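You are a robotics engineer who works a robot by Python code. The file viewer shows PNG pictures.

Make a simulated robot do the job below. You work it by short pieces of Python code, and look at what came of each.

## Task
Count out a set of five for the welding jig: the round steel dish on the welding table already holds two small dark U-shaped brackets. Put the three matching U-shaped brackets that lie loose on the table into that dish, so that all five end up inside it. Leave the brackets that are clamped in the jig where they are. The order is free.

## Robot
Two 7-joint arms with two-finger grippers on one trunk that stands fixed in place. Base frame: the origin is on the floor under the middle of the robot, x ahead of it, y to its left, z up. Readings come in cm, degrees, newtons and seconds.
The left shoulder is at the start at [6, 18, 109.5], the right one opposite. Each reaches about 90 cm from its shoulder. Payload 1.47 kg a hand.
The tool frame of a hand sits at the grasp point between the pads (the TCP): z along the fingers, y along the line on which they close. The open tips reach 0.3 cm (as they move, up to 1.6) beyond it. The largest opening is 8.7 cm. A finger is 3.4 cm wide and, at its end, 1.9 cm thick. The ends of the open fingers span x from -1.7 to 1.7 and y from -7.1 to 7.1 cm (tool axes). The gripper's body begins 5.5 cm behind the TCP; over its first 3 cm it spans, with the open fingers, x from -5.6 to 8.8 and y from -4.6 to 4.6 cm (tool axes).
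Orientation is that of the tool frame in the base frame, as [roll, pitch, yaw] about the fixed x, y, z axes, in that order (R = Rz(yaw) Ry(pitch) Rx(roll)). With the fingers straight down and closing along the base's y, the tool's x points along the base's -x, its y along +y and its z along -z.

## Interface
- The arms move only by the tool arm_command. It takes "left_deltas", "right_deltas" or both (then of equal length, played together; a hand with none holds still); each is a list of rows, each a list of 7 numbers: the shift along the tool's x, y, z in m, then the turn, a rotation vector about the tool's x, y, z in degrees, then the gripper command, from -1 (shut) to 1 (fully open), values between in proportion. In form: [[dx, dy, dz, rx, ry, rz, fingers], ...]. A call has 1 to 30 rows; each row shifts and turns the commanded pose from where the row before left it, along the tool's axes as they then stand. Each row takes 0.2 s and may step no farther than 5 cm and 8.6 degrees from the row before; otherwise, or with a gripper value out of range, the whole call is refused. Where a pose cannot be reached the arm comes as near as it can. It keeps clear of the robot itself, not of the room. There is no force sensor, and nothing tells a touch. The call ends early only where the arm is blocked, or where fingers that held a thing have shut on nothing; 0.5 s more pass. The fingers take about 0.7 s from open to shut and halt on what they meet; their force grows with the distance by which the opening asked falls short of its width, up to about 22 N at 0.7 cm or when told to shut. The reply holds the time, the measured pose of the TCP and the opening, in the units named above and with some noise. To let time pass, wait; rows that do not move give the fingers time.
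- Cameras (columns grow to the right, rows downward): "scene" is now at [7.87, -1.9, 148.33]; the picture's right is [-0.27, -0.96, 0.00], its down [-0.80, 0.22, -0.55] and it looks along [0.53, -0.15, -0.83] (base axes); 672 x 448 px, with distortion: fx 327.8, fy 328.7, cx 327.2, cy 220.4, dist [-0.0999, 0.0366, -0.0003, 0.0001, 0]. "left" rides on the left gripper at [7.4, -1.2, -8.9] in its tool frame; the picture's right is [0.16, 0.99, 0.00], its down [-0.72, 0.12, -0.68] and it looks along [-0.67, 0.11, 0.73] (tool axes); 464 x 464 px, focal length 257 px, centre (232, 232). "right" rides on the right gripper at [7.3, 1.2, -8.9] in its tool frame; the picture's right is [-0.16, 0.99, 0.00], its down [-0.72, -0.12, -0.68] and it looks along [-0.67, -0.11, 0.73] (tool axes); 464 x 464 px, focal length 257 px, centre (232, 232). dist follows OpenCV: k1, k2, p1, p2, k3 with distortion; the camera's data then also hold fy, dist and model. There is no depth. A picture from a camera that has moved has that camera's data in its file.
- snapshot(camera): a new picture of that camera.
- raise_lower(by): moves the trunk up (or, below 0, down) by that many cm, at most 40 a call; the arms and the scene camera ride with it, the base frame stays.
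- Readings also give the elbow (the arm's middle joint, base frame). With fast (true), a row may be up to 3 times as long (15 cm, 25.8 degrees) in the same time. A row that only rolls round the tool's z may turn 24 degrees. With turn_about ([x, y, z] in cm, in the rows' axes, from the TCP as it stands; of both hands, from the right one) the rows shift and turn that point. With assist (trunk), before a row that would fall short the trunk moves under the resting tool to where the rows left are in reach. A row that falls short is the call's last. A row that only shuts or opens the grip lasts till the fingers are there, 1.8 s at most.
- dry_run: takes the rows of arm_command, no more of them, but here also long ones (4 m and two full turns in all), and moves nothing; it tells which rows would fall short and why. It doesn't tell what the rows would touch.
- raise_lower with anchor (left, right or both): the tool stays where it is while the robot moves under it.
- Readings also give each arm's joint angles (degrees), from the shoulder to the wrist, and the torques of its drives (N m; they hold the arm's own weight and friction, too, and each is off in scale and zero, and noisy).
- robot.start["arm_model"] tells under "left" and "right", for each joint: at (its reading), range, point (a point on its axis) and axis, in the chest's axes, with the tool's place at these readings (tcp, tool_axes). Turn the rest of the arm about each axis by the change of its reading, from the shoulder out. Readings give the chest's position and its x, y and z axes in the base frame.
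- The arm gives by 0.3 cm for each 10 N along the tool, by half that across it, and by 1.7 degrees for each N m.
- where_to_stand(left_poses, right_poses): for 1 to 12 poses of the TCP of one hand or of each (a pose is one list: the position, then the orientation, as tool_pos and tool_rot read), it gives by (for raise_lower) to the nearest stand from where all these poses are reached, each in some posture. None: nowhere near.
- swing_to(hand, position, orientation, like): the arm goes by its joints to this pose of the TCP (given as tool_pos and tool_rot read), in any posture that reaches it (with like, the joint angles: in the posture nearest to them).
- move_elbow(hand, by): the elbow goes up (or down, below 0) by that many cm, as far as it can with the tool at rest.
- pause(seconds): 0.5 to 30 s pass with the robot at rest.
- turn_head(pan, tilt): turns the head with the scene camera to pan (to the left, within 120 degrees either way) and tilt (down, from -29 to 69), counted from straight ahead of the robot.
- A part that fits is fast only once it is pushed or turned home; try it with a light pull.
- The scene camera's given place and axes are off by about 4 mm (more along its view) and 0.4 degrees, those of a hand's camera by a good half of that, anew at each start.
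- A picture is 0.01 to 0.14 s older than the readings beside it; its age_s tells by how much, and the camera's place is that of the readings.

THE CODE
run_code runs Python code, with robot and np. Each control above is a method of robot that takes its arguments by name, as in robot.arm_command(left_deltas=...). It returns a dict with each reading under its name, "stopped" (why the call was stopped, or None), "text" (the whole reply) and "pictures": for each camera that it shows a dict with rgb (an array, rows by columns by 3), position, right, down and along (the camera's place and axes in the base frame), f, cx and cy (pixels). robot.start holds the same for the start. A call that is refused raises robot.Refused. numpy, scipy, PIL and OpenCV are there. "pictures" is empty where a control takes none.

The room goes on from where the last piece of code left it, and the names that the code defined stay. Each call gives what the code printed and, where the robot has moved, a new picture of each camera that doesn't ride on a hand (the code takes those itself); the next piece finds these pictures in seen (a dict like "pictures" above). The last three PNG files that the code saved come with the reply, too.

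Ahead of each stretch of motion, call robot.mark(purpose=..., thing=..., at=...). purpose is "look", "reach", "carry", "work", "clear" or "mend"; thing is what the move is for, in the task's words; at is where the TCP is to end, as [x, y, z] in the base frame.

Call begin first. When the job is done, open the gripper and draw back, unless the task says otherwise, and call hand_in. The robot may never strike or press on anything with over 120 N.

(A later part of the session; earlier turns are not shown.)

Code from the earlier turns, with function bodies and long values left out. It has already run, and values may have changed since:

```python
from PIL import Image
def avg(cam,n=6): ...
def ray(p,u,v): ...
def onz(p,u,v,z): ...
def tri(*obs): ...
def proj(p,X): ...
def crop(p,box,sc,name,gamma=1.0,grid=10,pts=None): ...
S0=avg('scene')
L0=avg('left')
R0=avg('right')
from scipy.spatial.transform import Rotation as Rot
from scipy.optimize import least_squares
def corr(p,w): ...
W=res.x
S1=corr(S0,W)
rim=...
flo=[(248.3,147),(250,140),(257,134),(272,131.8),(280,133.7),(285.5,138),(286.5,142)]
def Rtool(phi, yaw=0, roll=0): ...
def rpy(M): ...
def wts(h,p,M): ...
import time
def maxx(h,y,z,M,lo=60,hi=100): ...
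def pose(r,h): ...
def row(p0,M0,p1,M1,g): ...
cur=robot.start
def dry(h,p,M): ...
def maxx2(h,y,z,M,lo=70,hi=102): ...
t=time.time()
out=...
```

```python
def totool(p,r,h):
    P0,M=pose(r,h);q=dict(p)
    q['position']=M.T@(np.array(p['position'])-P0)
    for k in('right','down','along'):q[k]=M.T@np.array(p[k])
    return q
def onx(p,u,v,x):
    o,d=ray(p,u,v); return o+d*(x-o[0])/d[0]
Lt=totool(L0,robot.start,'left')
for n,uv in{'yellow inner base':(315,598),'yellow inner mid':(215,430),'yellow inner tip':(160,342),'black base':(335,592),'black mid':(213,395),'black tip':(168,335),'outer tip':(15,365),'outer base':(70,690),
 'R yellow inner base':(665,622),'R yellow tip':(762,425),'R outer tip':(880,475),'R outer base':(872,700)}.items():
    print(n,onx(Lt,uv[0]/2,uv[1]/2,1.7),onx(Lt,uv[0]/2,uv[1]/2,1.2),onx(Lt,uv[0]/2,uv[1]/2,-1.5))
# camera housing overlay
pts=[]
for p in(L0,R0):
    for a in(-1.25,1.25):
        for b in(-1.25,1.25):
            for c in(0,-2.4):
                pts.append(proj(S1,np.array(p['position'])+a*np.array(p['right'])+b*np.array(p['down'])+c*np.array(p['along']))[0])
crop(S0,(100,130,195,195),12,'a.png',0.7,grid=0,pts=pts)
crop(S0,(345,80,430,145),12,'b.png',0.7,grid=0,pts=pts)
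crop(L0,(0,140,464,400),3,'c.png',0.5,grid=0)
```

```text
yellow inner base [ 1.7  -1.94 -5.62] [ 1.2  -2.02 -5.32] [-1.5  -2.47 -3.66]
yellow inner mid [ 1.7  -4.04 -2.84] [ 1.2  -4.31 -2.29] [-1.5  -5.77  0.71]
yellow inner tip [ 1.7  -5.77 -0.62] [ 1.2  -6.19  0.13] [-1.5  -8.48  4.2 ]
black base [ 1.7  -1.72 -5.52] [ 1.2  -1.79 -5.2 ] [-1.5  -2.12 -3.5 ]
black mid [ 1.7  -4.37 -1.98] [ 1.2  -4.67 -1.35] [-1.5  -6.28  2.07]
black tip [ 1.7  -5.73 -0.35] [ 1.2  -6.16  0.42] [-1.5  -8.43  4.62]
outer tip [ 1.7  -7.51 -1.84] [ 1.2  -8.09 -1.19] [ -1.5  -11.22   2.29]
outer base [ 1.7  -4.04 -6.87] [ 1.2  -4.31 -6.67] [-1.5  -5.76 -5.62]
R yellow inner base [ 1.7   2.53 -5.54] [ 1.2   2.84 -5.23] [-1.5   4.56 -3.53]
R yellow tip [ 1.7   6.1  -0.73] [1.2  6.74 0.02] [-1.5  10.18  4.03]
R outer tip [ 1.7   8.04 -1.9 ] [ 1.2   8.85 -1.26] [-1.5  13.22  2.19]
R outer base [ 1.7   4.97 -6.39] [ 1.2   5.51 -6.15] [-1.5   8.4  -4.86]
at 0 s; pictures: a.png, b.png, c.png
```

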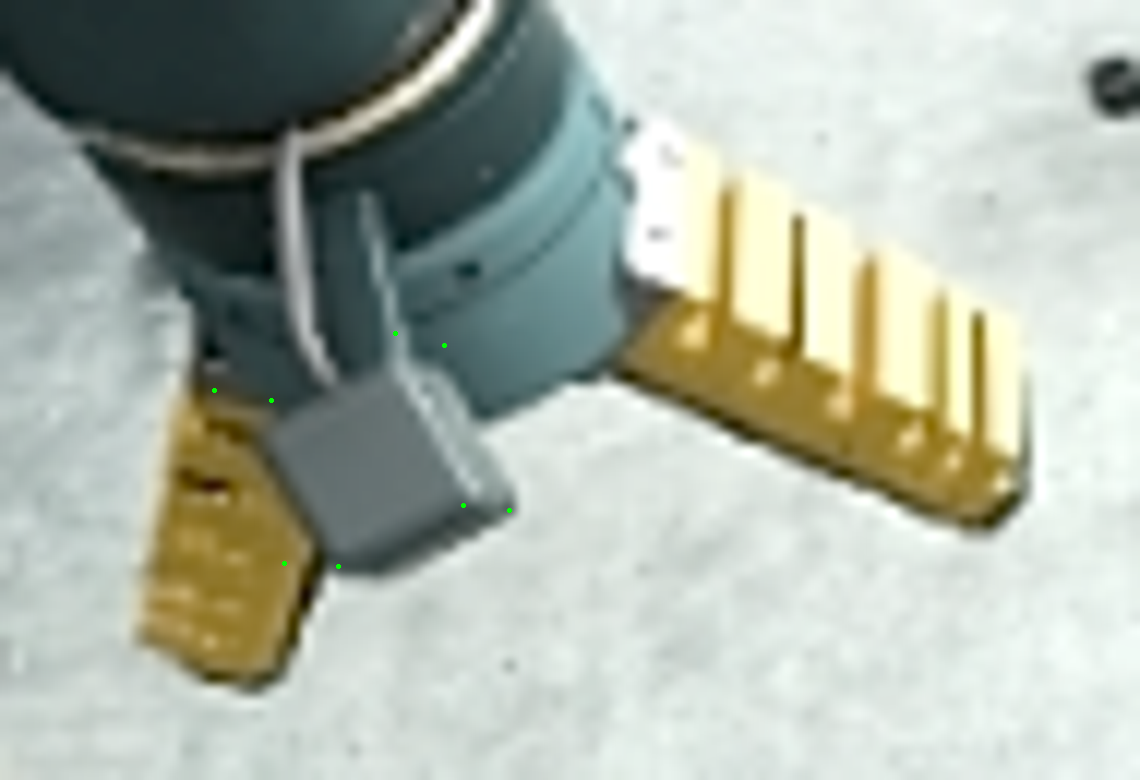

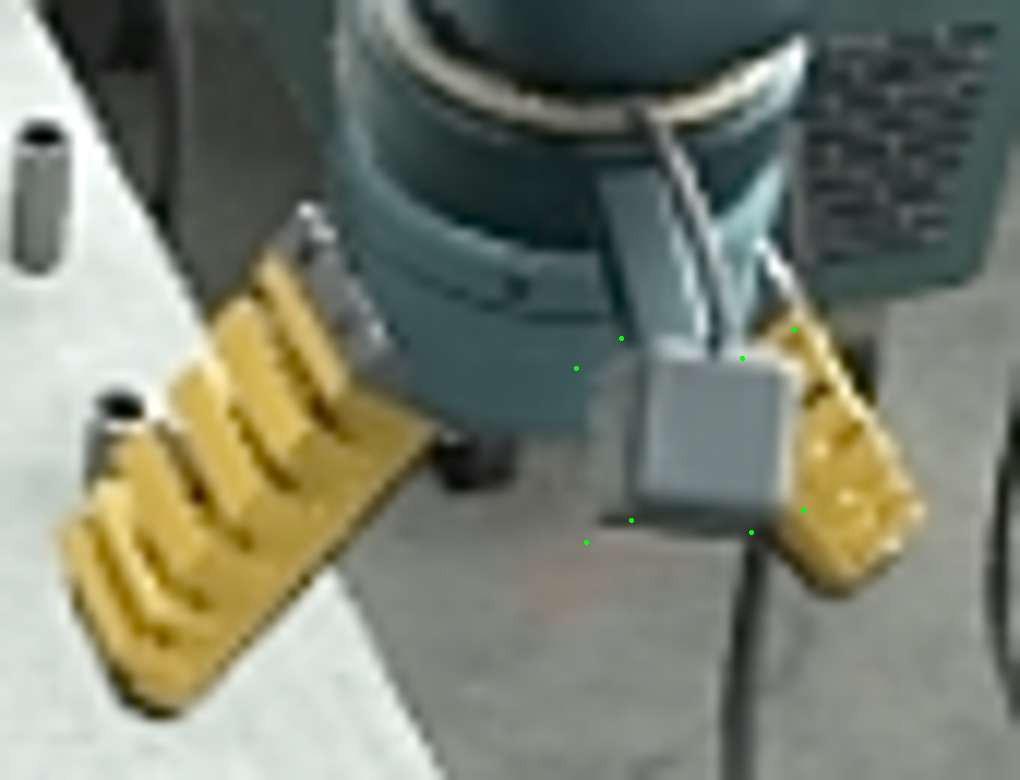

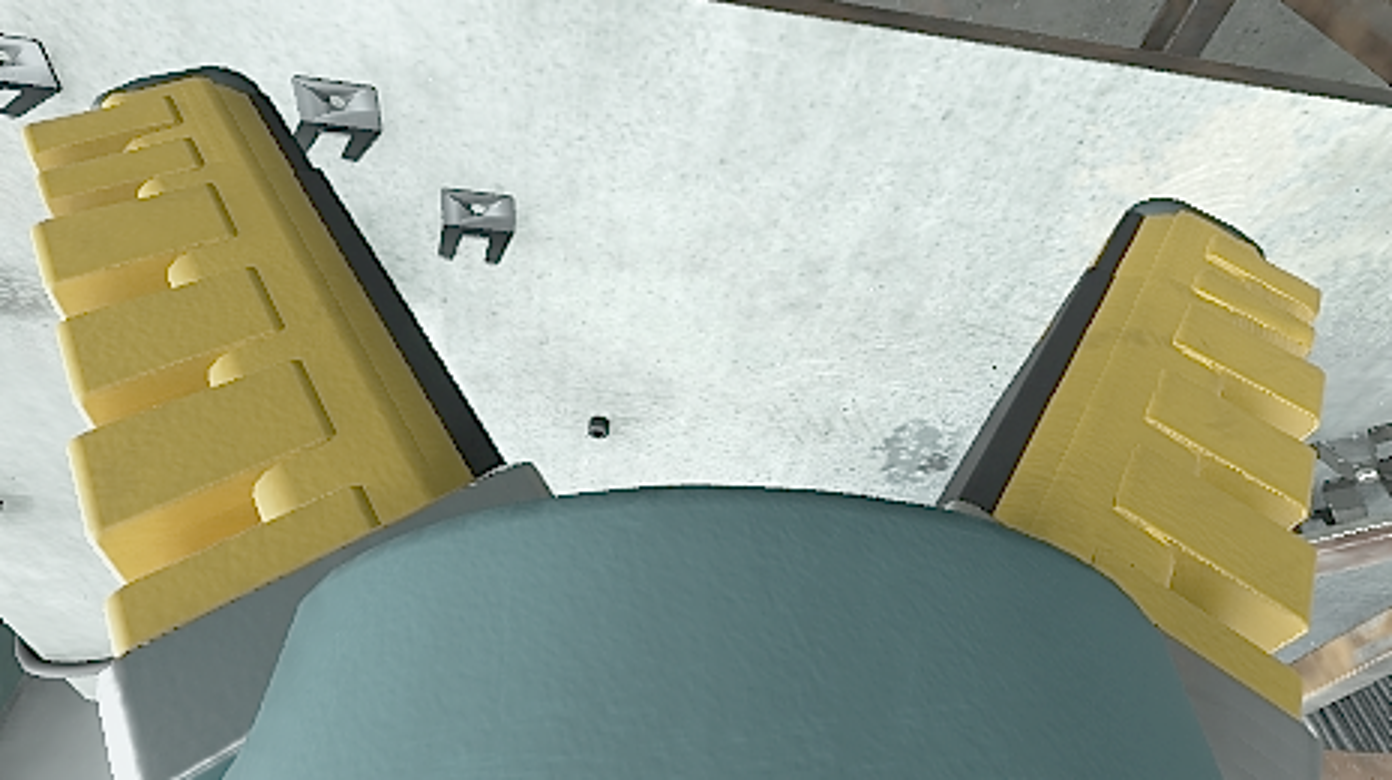

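```python
from scipy.spatial.transform import Slerp
from scipy.special import comb
G=lambda w:2*w/8.67-1
grip={'left':1.,'right':1.}
def plan(h,ctrl,M1,g1=None,step=3.2,rstep=6.0,start=None,rspan=(0,1),gspan=(0,0.8),nmin=3):
    p0,M0=start if start is not None else pose(cur,h)
    g0=grip[h]; g1=g0 if g1 is None else g1
    C=np.array([p0]+[np.array(c,float) for c in ctrl]);k=len(C)-1
    t=np.linspace(0,1,400);B=sum(comb(k,i)*np.outer(t**i*(1-t)**(k-i),C[i]) for i in range(k+1))
    sL=np.r_[0,np.cumsum(np.linalg.norm(np.diff(B,axis=0),axis=1))]
    ang=np.degrees(Rot.from_matrix(M0.T@M1).magnitude())/(rspan[1]-rspan[0])
    n=max(nmin,int(np.ceil(1.3*max(sL[-1]/step,ang/rstep))))
    sl=Slerp([0,1],Rot.from_matrix([M0,M1]));rows=[];pp,MM=p0,M0;ps=[]
    for i in range(1,n+1):
        u=i/n;u=0.4*u+0.6*(3*u*u-2*u**3)
        p=np.array([np.interp(u*sL[-1],sL,B[:,j]) for j in range(3)])
        M=sl(np.clip((u-rspan[0])/(rspan[1]-rspan[0]),0,1)).as_matrix()
        g=g1 if u>=gspan[0] else g0
        rows.append(row(pp,MM,p,M,g));pp,MM=p,M;ps.append(p)
    return rows,np.array(ps)
def show(r,h):
    print(r['stopped'],'t',r['time_s'],r[h+'_tool_pos'],r[h+'_tool_rot'],'open',r[h+'_opening'],'q',r[h+'_joint angles'],'tau',r[h+'_joint torques'],'elbow',r[h+'_elbow'],'chest',r['chest position'])
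def run(h,rows,check=True):
    global cur
    if check:
        t=robot.dry_run(**{h+'_deltas':rows})['text']
        if not t.startswith('every row'): raise RuntimeError(t)
    cur=robot.arm_command(**{h+'_deltas':rows});grip[h]=rows[-1][6];show(cur,h);return cur
gC=np.array([77.75,-10.15,74.8]);Mg=Rtool(55,0)
pre=gC-7*Mg[:,2]
robot.mark(purpose='reach',thing='loose U-shaped bracket (right one)',at=gC.tolist())
cur=robot.raise_lower(by=-9.5);print(cur['text'])
rows,ps=plan('right',[pre-5*Mg[:,2],pre],Mg,G(6.0),step=4.2,rstep=7)
run('right',rows)
R1=avg('right');S2=corr(avg('scene'),W)
def up(p,name,sc=2,gamma=0.8): Image.fromarray((255*(p['rgb']/255.)**gamma).astype(np.uint8)).resize((464*sc,464*sc),Image.BICUBIC).save(name)
up(R1,'r.png')
```

```text
time_s: 1.7
left_tool_pos: [60.32, 22.41, 89.78]
left_tool_rot: [180.0, 0.0, 180.0]
left_opening: 8.67
left_joint angles: [-4.2, 37.4, -7.8, 89.0, -18.9, 54.6, 9.1]
left_joint torques: [-5.79, -16.94, 3.36, -7.12, -0.05, -0.08, -0.07]
left_elbow: [30.75, 25.83, 125.58]
right_tool_pos: [56.8, -27.01, 93.06]
right_tool_rot: [179.9, 0.2, -179.9]
right_opening: 8.67
right_joint angles: [-1.1, 29.1, -8.2, 94.9, -19.5, 55.6, 5.0]
right_joint torques: [-4.73, -15.27, 3.27, -3.93, 0.1, -0.01, -0.13]
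right_elbow: [27.0, -28.26, 128.4]
trunk travel left (down, up): [0.0, 23.0]
chest position: [3.04, -0.06, 100.2]
chest axes: [[1.0, 0.0, 0.0001], [0.0, 1.0, 0.0], [-0.0001, 0.0, 1.0]]
head pan, tilt: [-15.5, 56.4]
None t 4.0 [73.56, -10.13, 80.12] [179.9, 34.7, 180.0] open 6.17 q [-20.8, 59.4, -23.4, 83.2, -28.7, 9.1, 34.9] tau [-7.9, -20.42, 0.32, -4.04, 0.12, -0.7, -0.08] elbow [37.54, -13.61, 118.39] chest [3.04, -0.07, 100.19]
at 4 s; pictures: scene, r.png
```

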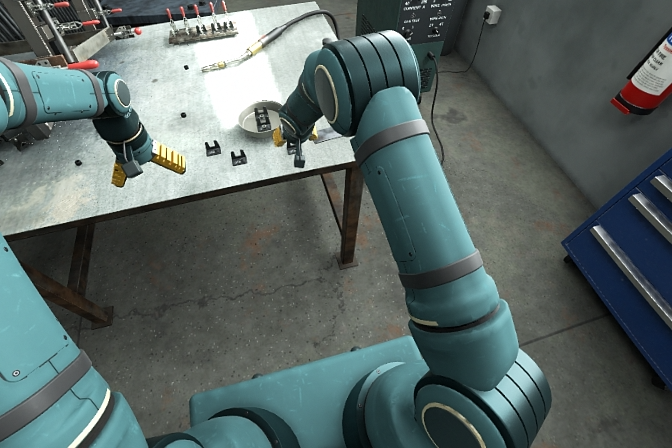

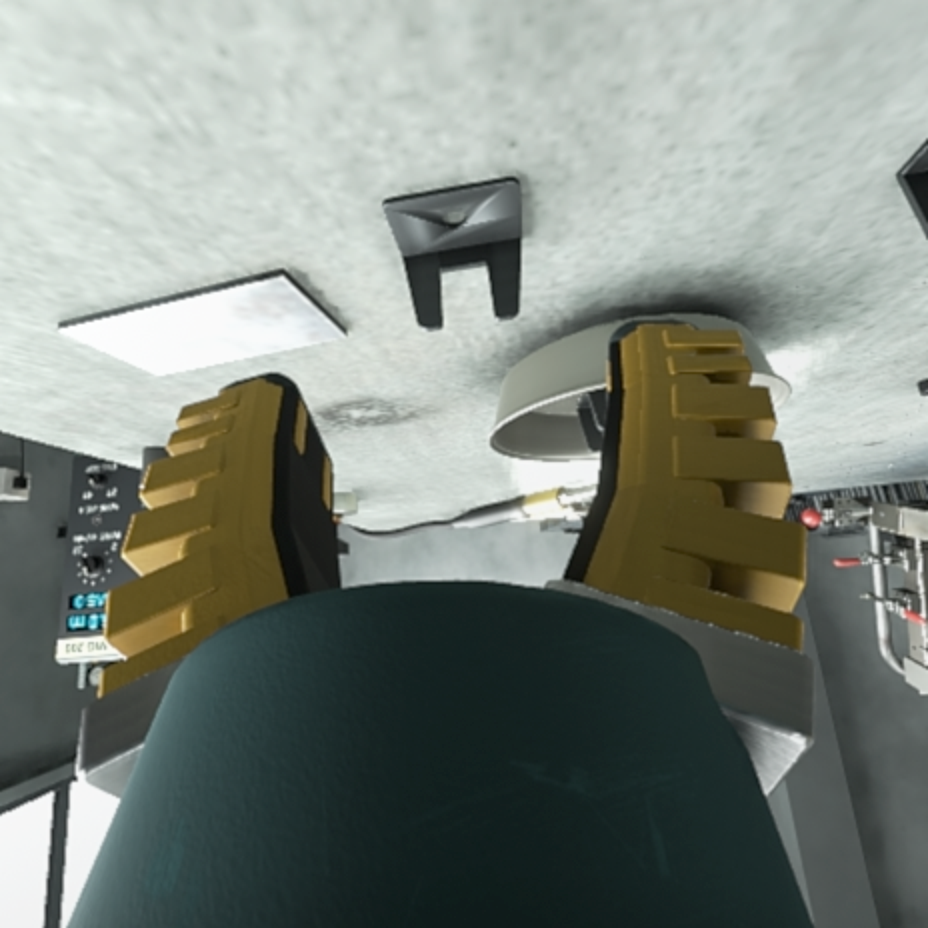

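```python
crop(R1,(180,80,280,175),10,'a.png',0.6)
crop(R1,(235,145,405,245),7,'b.png',0.7)
crop(S2,(195,90,295,175),11,'c.png',0.7)
print({k:v for k,v in R1.items() if k!='rgb'})
for n,o in{'nl':[(R1,259,89),(R0,358,175),(L0,12.5,153)],'nr':[(R1,191,101),(R0,334,178.3)],'fl':[(R1,260.5,118.5),(L0,19.8,169),(R0,356.5,187.5)],'pr':[(R1,215,163.5),(R0,341,199)],'pl':[(R1,253,158.5),(L0,3,178)],
 'plate nl':[(R1,141,135.5),(R0,308.5,193.5)],'plate nr':[(R1,29,163),(R0,255.5,204)]}.items():
    X,e=tri(*o);print(n,X,np.array(e))
```

```text
{'position': array([62.54, -9.03, 83.32]), 'right': array([0.13, 0.99, 0.09]), 'down': array([ 0.21, -0.12,  0.97]), 'along': array([ 0.97, -0.11, -0.22]), 'f': 257.1, 'cx': 232.0, 'cy': 232.0, 'age_s': 0.039}
nl [75.42 -8.14 72.15] [0.02 0.03 0.05]
nr [ 75.44 -12.17  72.17] [0.01 0.01]
fl [77.98 -8.05 72.24] [0.06 0.03 0.04]
pr [ 78.   -11.48  75.01] [0.05 0.05]
pl [78.11 -8.89 74.97] [0.06 0.06]
plate nl [ 77.87 -16.47  72.23] [0.07 0.07]
plate nr [ 78.77 -26.17  72.27] [0.02 0.02]
at 4 s; pictures: a.png, b.png, c.png
```

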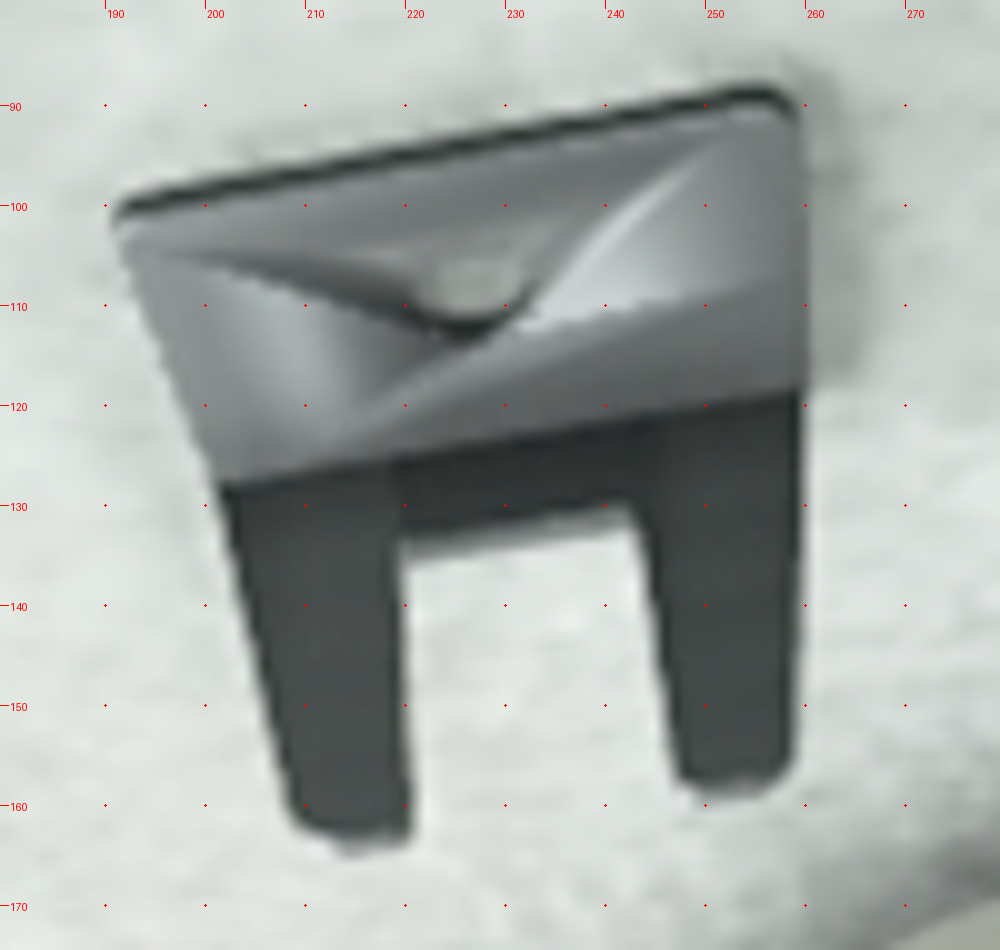

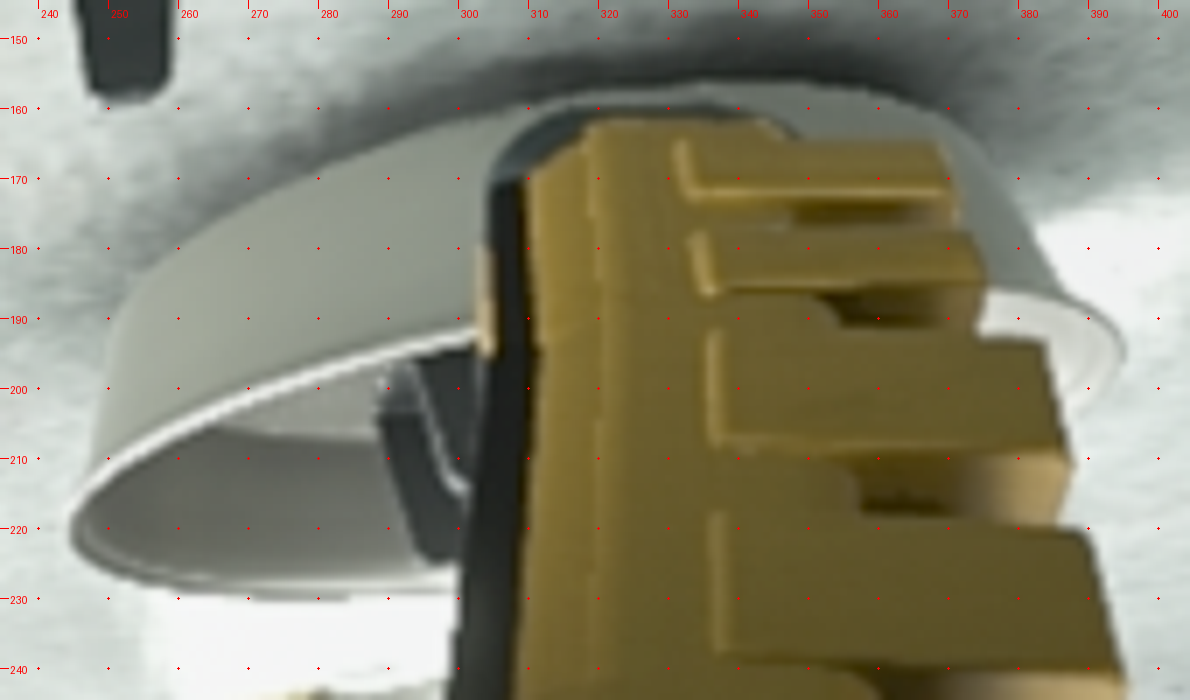

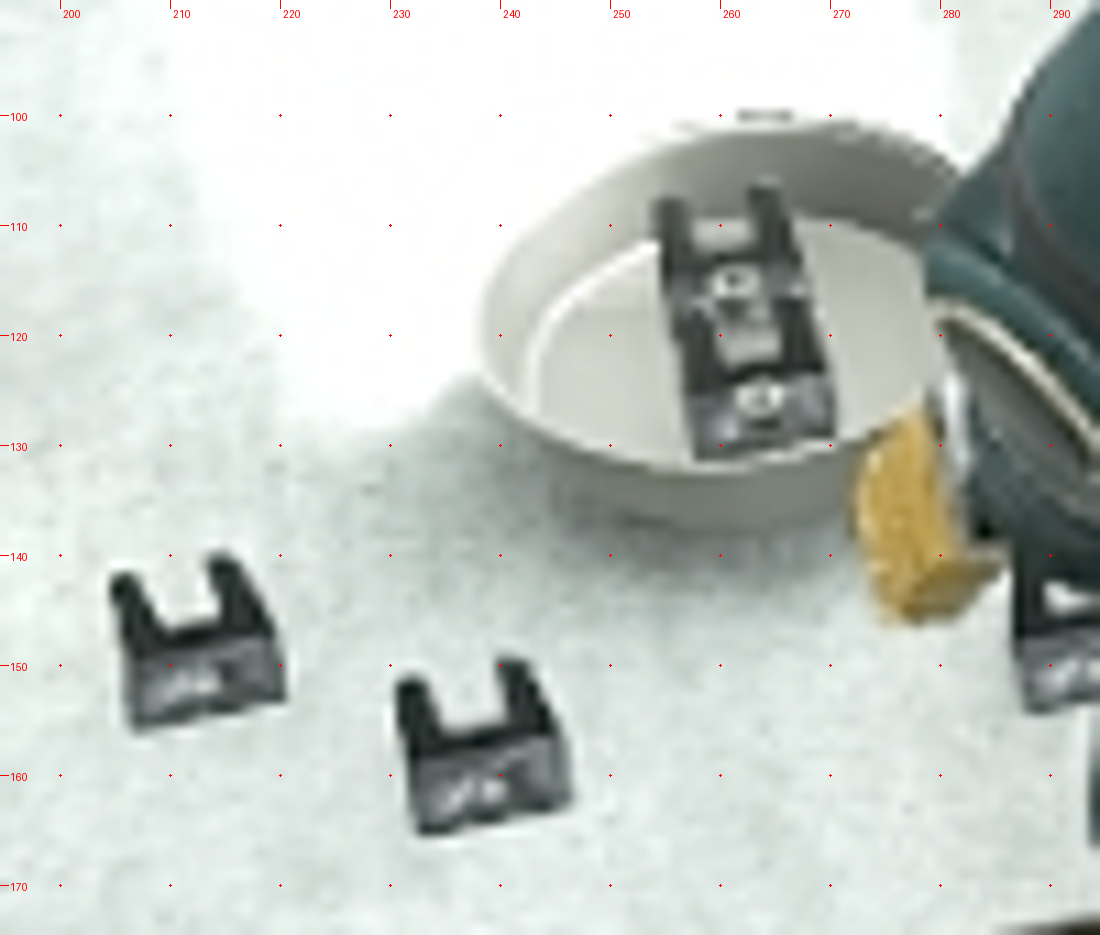

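```python
rimR=[(244.7,220),(249,212),(262,204),(280,197),(300,191.3),(378,185.5),(388,188),(395,195),(391,201.5),(250,226),(262,229),(280,230),(297,229.3)]
def circfit(sets,x0,z=None):
    def f(c):
        zz=c[3] if z is None else z
        th=np.linspace(0,2*np.pi,1440);C=np.c_[c[0]+c[2]*np.cos(th),c[1]+c[2]*np.sin(th),np.full(1440,zz)]
        out=[]
        for p,uvs in sets:
            U=proj(p,C)
            for uv in uvs:
                i=np.argmin(np.linalg.norm(U[:-1]-uv,axis=1));t=U[i+1]-U[i];t/=np.linalg.norm(t);d=uv-U[i];out.append(t[0]*d[1]-t[1]*d[0])
        return out
    r=least_squares(f,x0,diff_step=1e-4);return r.x,np.std(r.fun)
print(circfit([(R1,rimR),(S1,rim)],[91,-3,7.5,75]))
botR=[(253,186),(265,176),(285,166),(305,160),(335,156),(358,157),(371,162)]
print(circfit([(R1,botR)],[91,-3,6.5],72.1))
print(circfit([(S1,flo),(R1,[(270,206),(285,207)])],[91,-3,6.5,72.4]))
for uv in[(208,161),(259,156),(201,128),(260,118.5)]:print(onx(R1,*uv,78.0))
print(onz(R1,225,93.3,72.0),onz(R1,225,95.3,72.2))
print(tri((R1,297,224.5),(S1,268.5,130.3),(S2,264,106.5)))
for uv in[(257.7,131.7),(270.8,129.3),(256.5,125.7),(270,123.3),(255.5,114.3),(267.5,112.5)]:print(onz(S2,*uv,72.5))
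print('A,B check',[onz(S2,*uv,72.2) for uv in[(206.5,156),(220.7,153),(232.5,165.5),(246.7,162.3)]])
```

```text
(array([89.78, -3.12,  7.44, 76.08]), np.float64(0.34694524088060824))
(array([92.14, -2.65,  6.91]), np.float64(0.1805639032665119))
(array([90.78, -3.05,  6.41, 72.91]), np.float64(0.24272482173555193))
[ 78.   -11.91  74.79]
[78.   -8.52 74.97]
[ 78.   -12.22  72.23]
[78.   -8.14 72.24]
[ 75.49 -10.12  72.  ] [ 75.41 -10.13  72.2 ]
(array([93.56, -4.4 , 76.25]), [0.08908674851290237, 0.032946221913540734, 0.06004408637006421])
[87.05 -0.88 72.5 ]
[87.02 -4.9  72.5 ]
[89.89 -0.89 72.5 ]
[89.84 -5.1  72.5 ]
[95.46 -1.31 72.5 ]
[95.27 -5.14 72.5 ]
A,B check [array([81.27, 14.94, 72.2 ]), array([81.33, 10.81, 72.2 ]), array([75.41,  7.91, 72.2 ]), array([75.53,  3.88, 72.2 ])]
at 4 s; pictures: none, as the robot has not moved
```

```python
gC=np.array([77.75,-10.17,74.8])
robot.mark(purpose='reach',thing='loose U-shaped bracket (right one)',at=gC.tolist())
rows,ps=plan('right',[gC],Mg,step=2.2)
rows+=[[0,0,0,0,0,0,-1]]
run('right',rows)
R2=avg('right');up(R2,'r.png',gamma=0.6)
```

```text
None t 6.3 [77.71, -10.29, 75.14] [-179.8, 35.1, 180.0] open 2.48 q [-14.6, 69.1, -19.6, 69.2, -28.2, 11.8, 32.4] tau [-7.06, -21.12, 1.17, -4.23, 0.07, -0.33, -0.15] elbow [40.47, -14.24, 111.81] chest [3.03, -0.06, 100.19]
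at 6 s; pictures: scene, r.png
```

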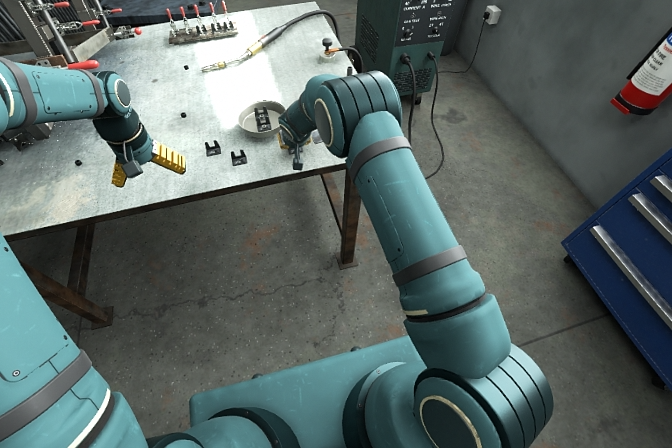

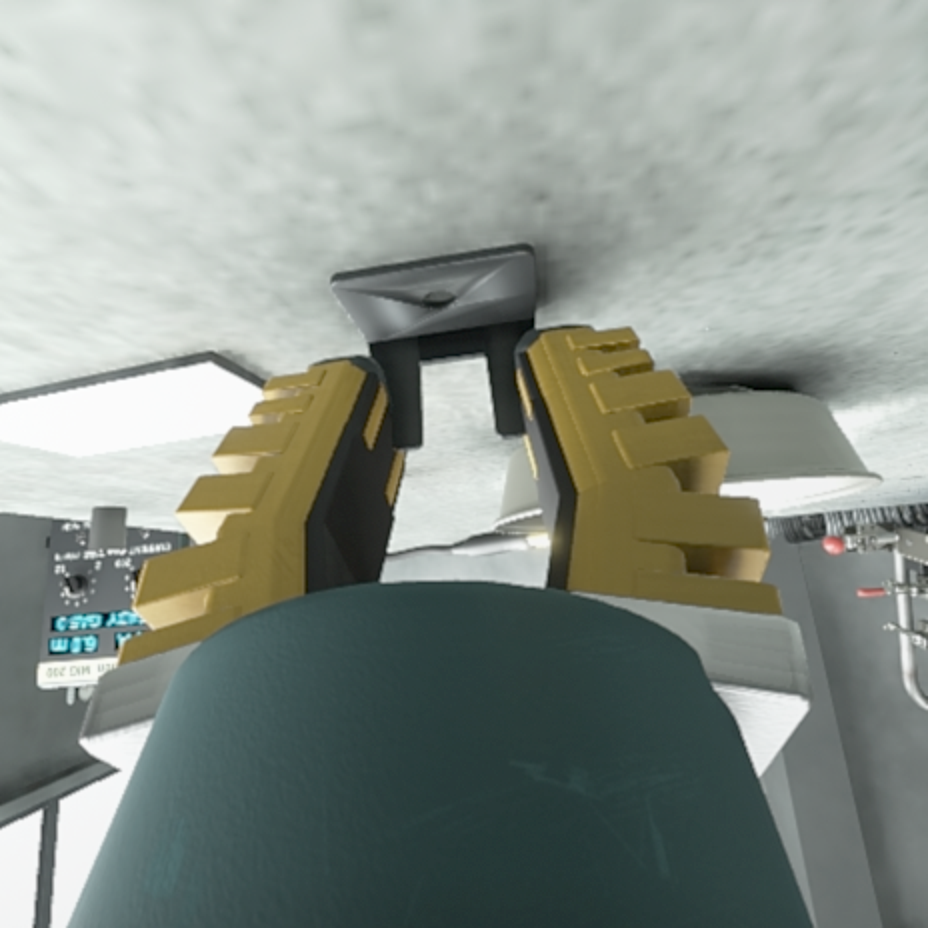

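```python
pC=np.array([89.7,-7.22,78.6]);Mp=Rtool(36,2)
robot.mark(purpose='carry',thing='loose U-shaped bracket (right one) into the steel dish',at=pC.tolist())
rows,ps=plan('right',[(77.5,-10.2,83),(84,-8,83.5),(89.3,-7.25,80.8)],Mp,step=3.0,rspan=(0.12,0.95))
print(ps)
run('right',rows)
R3=avg('right');up(R3,'r.png',gamma=0.6);S3=corr(avg('scene'),W);crop(S3,(195,70,335,175),8,'c.png',0.7)
```

```text
[[ 77.74 -10.25  76.41]
 [ 78.09 -10.1   78.36]
 [ 79.23  -9.7   80.47]
 [ 81.38  -9.04  81.91]
 [ 83.94  -8.34  82.28]
 [ 86.3   -7.79  81.94]
 [ 88.15  -7.43  81.33]
 [ 89.3   -7.25  80.8 ]]
None t 8.4 [89.42, -7.31, 80.54] [-179.9, 54.3, -178.1] open 0.0 q [-11.0, 83.6, -18.8, 34.5, -27.8, 12.6, 30.0] tau [-9.75, -25.55, 0.43, -6.09, 0.04, -0.97, -0.1] elbow [42.44, -12.77, 102.62] chest [3.04, -0.06, 100.19]
at 8 s; pictures: scene, r.png, c.png
```

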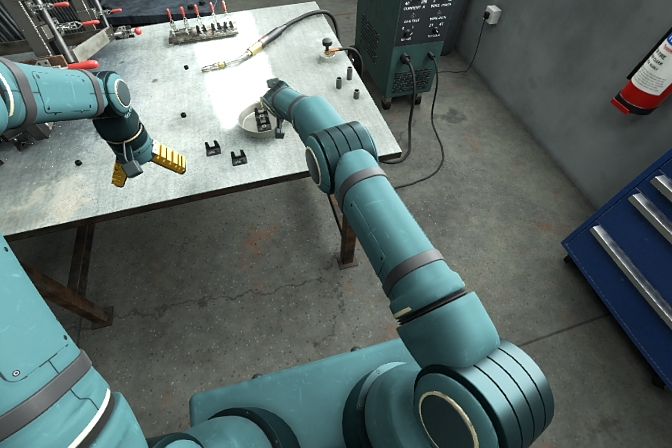

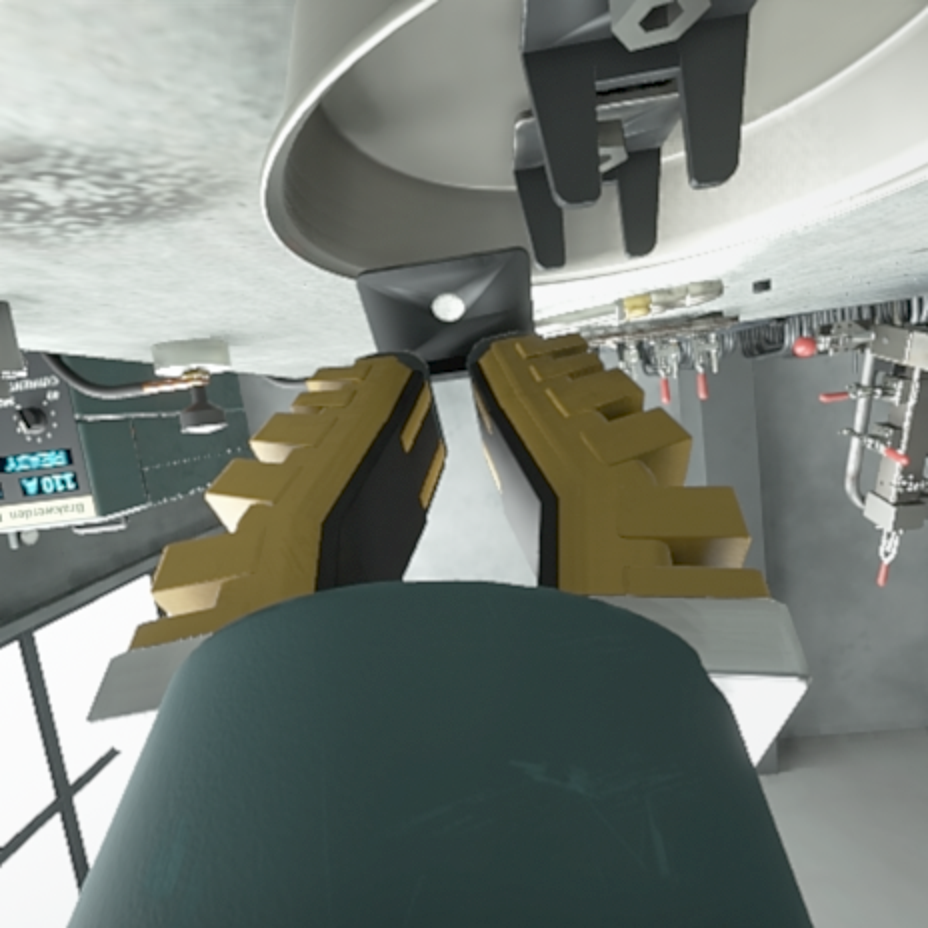

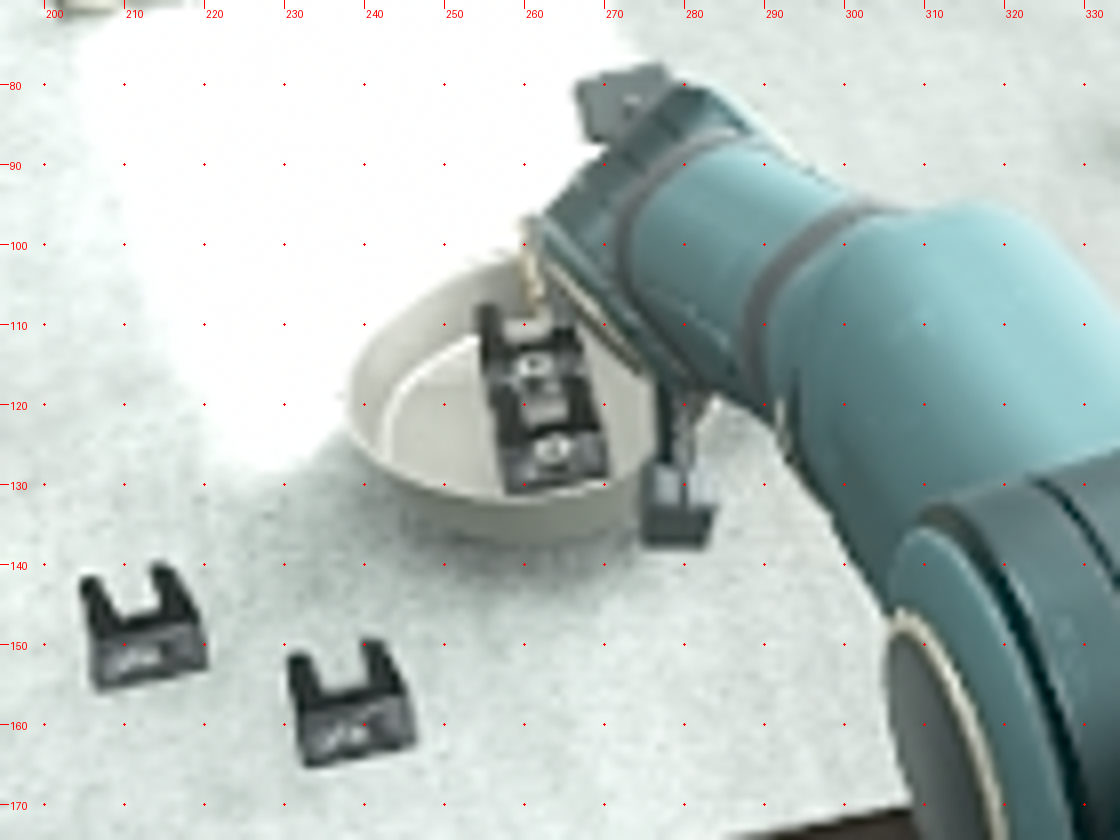

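```python
R3b=avg('right');print(np.abs(R3b['rgb'].astype(float)-R3['rgb']).mean())
crop(R3b,(160,110,300,260),8,'a.png',0.45)
crop(R3b,(240,0,400,145),7,'b.png',0.55)
crop(R2,(150,110,300,260),7,'c.png',0.45)
print({k:v for k,v in R3b.items() if k!='rgb'})
print(robot.snapshot(camera='right')['text'])
```

```text
2.2938837693222354
{'position': array([77.98, -6.67, 79.93]), 'right': array([0.06, 0.99, 0.13]), 'down': array([-0.12, -0.12,  0.99]), 'along': array([ 0.99, -0.07,  0.12]), 'f': 257.1, 'cx': 232.0, 'cy': 232.0, 'age_s': 0.019}
taken
at 8 s; pictures: a.png, b.png, c.png
```

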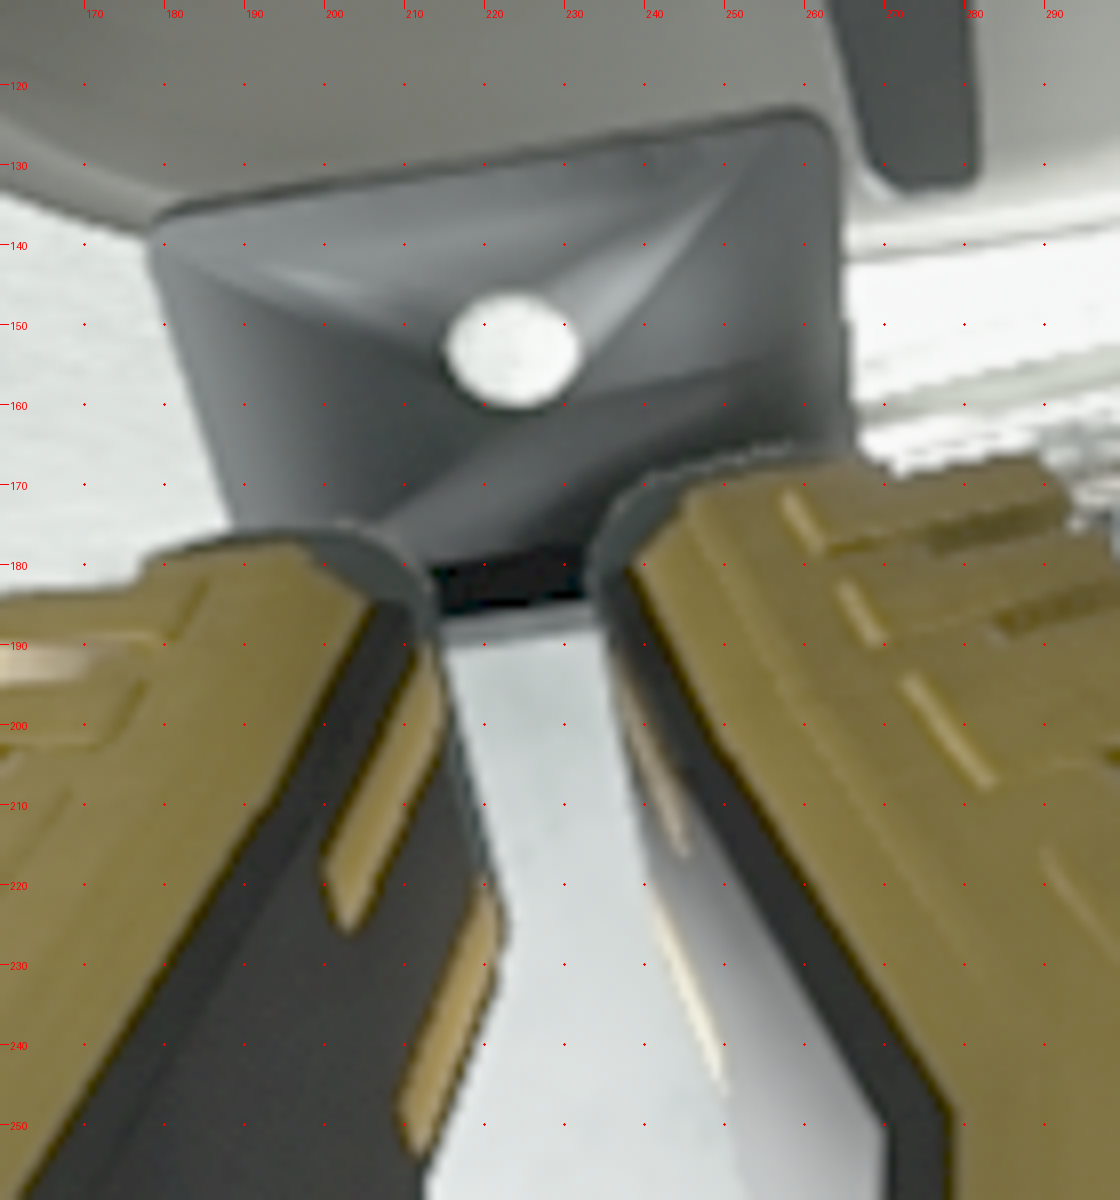

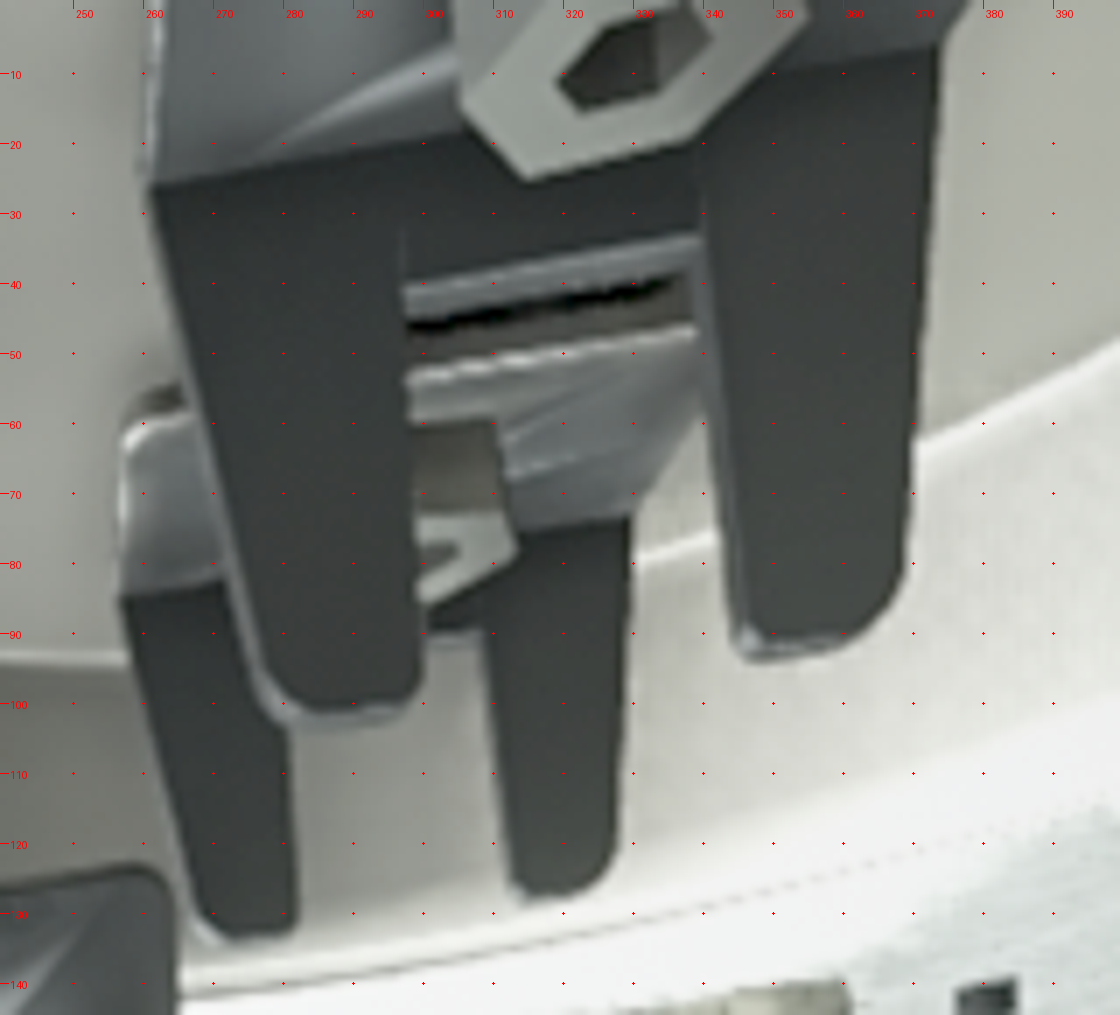

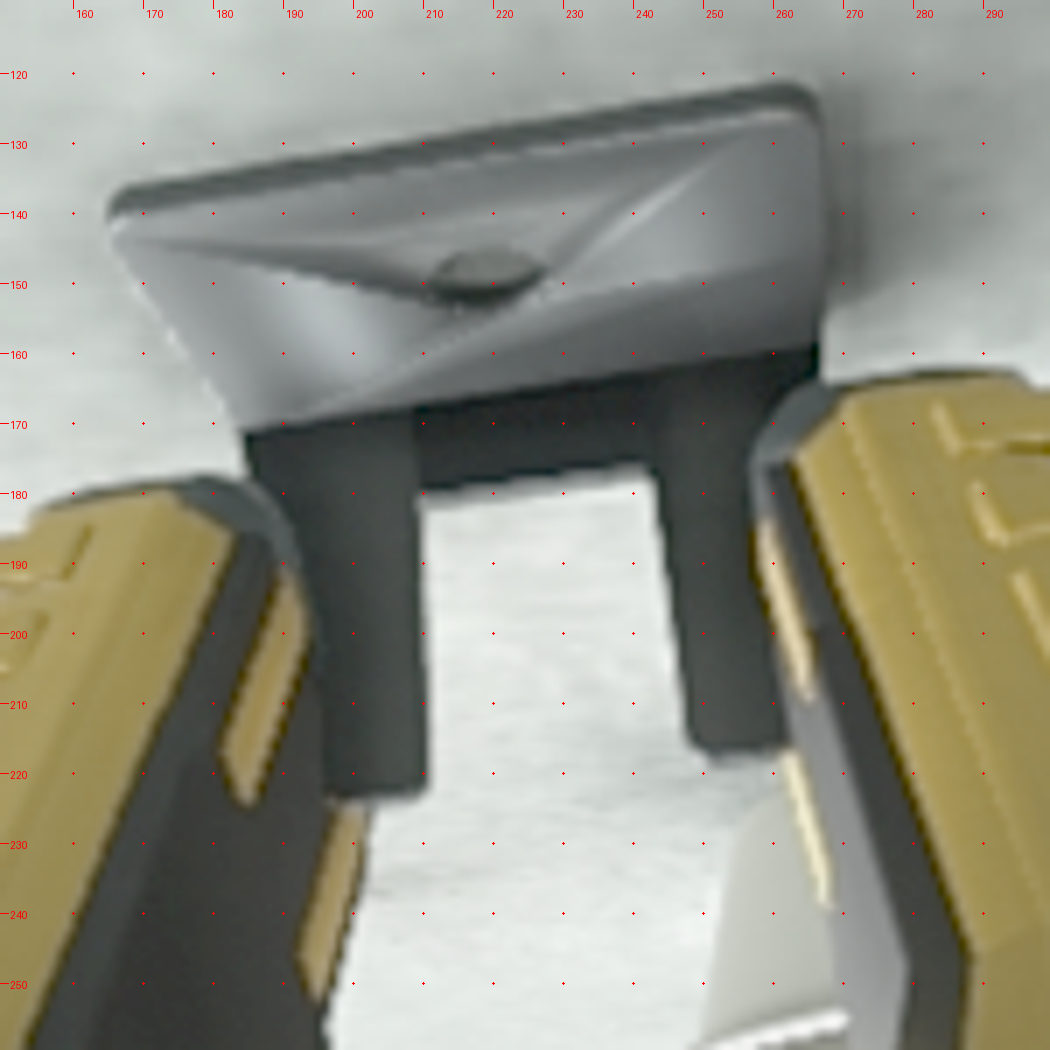

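```python
# bracket frame: origin mid near edge, underside; x to the fork, z up
def bfit(p,obs,x0):
    def f(c):
        M=Rot.from_rotvec(c[3:]).as_matrix();out=[]
        for o in obs:
            if len(o)==2: out+=list(proj(p,c[:3]+M@np.array(o[0]))[0]-o[1])
            else:
                a,b=proj(p,[c[:3]+M@np.array(o[0]),c[:3]+M@np.array(o[1])]);t=(b-a)/np.linalg.norm(b-a);d=np.array(o[2])-a;out.append(t[0]*d[1]-t[1]*d[0])
        return out
    r=least_squares(f,x0);return r.x[:3],Rot.from_rotvec(r.x[3:]).as_matrix(),np.std(r.fun)
w=2.03
NE=((0,-w,0),(0,w,0));RE=((0,-w,.2),(2.57,-w,.2));LE=((0,w,.2),(2.57,w,.2));JU=((2.57,-w,.2),(2.57,w,.2))
o,Mb,e=bfit(R2,[(*NE,(170,136.3)),(*NE,(258,121.5)),(*RE,(166,146)),(*RE,(183,170)),(*LE,(267,130)),(*LE,(267,157)),(*JU,(190,170.5)),(*JU,(260,159.7)),((1.13,0,.2),(219,149.3))],[75.4,-10.2,72,0,0,0]);print(o,np.array(rpy(Mb)),e)
o,Mb,e=bfit(R3b,[(*NE,(184,134.7)),(*NE,(255,122.8)),(*RE,(178,143)),(*RE,(188.5,175)),(*LE,(264.3,130)),(*LE,(266.3,163)),(*JU,(214,180.3)),(*JU,(232,177.5)),((1.13,0,.15),(223.5,153.5))],[89.5,-7.3,77,0,-.9,0]);print(o,np.array(rpy(Mb)),e)
P,M=pose(cur,'right');print('tool',M.T@(o-P),M.T@(o+Mb@[2.67,0,3]-P),M.T@(o+Mb@[2.67,0,0]-P),o+Mb@[2.77,0,0])
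print(tri((R3b,274,133),(R1,297,224.5),(S1,268.5,130.3),(S2,264,106.5)))
print(tri((R3b,261,26),(S2,270,123.3)),tri((R3b,374,5.5),(S2,256.5,125.7)))
for uv in[(261,26),(374,5.5),(256.5,85),(329.5,73)]:print(onz(R3b,*uv,73.5))
rim3=[(131,100),(135,75),(150,48),(175,23),(205,2),(140,120),(160,133),(178,139),(280,141),(320,134),(370,120),(420,103),(455,89)]
print(circfit([(R1,rimR),(S1,rim),(R3b,rim3)],[91,-3,7.5,75]))
print(circfit([(S1,flo),(R3b,[(160,53),(175,70),(200,85),(230,92),(255,94),(335,78),(372,63),(399,48),(440,24)])],[91,-3,6.5,73]))
```

```text
[ 75.44 -10.3   72.03] [-0.47 -0.99  0.16] 0.09397885513518048
[90.31 -7.57 76.55] [ -0.76 -51.67   2.  ] 0.22359859941152216
tool [ 2.73 -0.29  3.04] [-0.08 -0.25  0.16] [ 0.06 -0.28  3.16] [92.02 -7.51 78.73]
(array([93.58, -4.47, 76.27]), [0.22249453330021302, 0.018972905011452997, 0.10599462928436856, 0.13249634395784143])
(array([89.47, -5.18, 72.92]), [0.13909522517801595, 0.13909522517801745]) (array([89.22, -0.92, 73.11]), [0.05407133506434802, 0.05407133506435588])
[88.69 -5.38 73.5 ]
[88.67 -1.23 73.5 ]
[93.77 -5.37 73.5 ]
[93.74 -1.26 73.5 ]
(array([89.93, -3.27,  7.5 , 76.02]), np.float64(0.9451918230960884))
(array([90.38, -3.15,  6.68, 72.83]), np.float64(0.5868261691344905))
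at 8 s; pictures: none, as the robot has not moved
```

```python
pC=np.array([88.05,-7.3,78.65])
robot.mark(purpose='carry',thing='loose U-shaped bracket (right one) into the steel dish',at=pC.tolist())
rows,ps=plan('right',[pC],pose(cur,'right')[1],step=1.2)
run('right',rows)
R4=avg('right',3);up(R4,'a.png',gamma=0.6)
robot.mark(purpose='clear',thing='bracket in the steel dish',at=pC.tolist())
run('right',[[0,0,0,0,0,0,G(4.8)]],check=False)
R5=avg('right');up(R5,'r.png',gamma=0.6)
```

```text
None t 9.4 [88.16, -7.31, 78.82] [-179.9, 54.2, -177.8] open 0.0 q [-13.9, 82.6, -25.2, 42.3, -27.1, 6.6, 35.5] tau [-8.92, -25.12, 0.19, -5.95, 0.04, -0.82, -0.17] elbow [41.85, -11.69, 103.86] chest [3.05, -0.06, 100.18]
None t 14.9 [88.2, -7.28, 78.8] [-179.8, 54.0, -177.9] open 0.65 q [-13.6, 82.7, -24.6, 41.8, -27.1, 7.2, 34.9] tau [-8.31, -24.5, 0.24, -6.14, 0.07, -0.83, -0.15] elbow [41.88, -11.7, 103.83] chest [3.05, -0.06, 100.18]
at 15 s; pictures: scene, a.png, r.png
```

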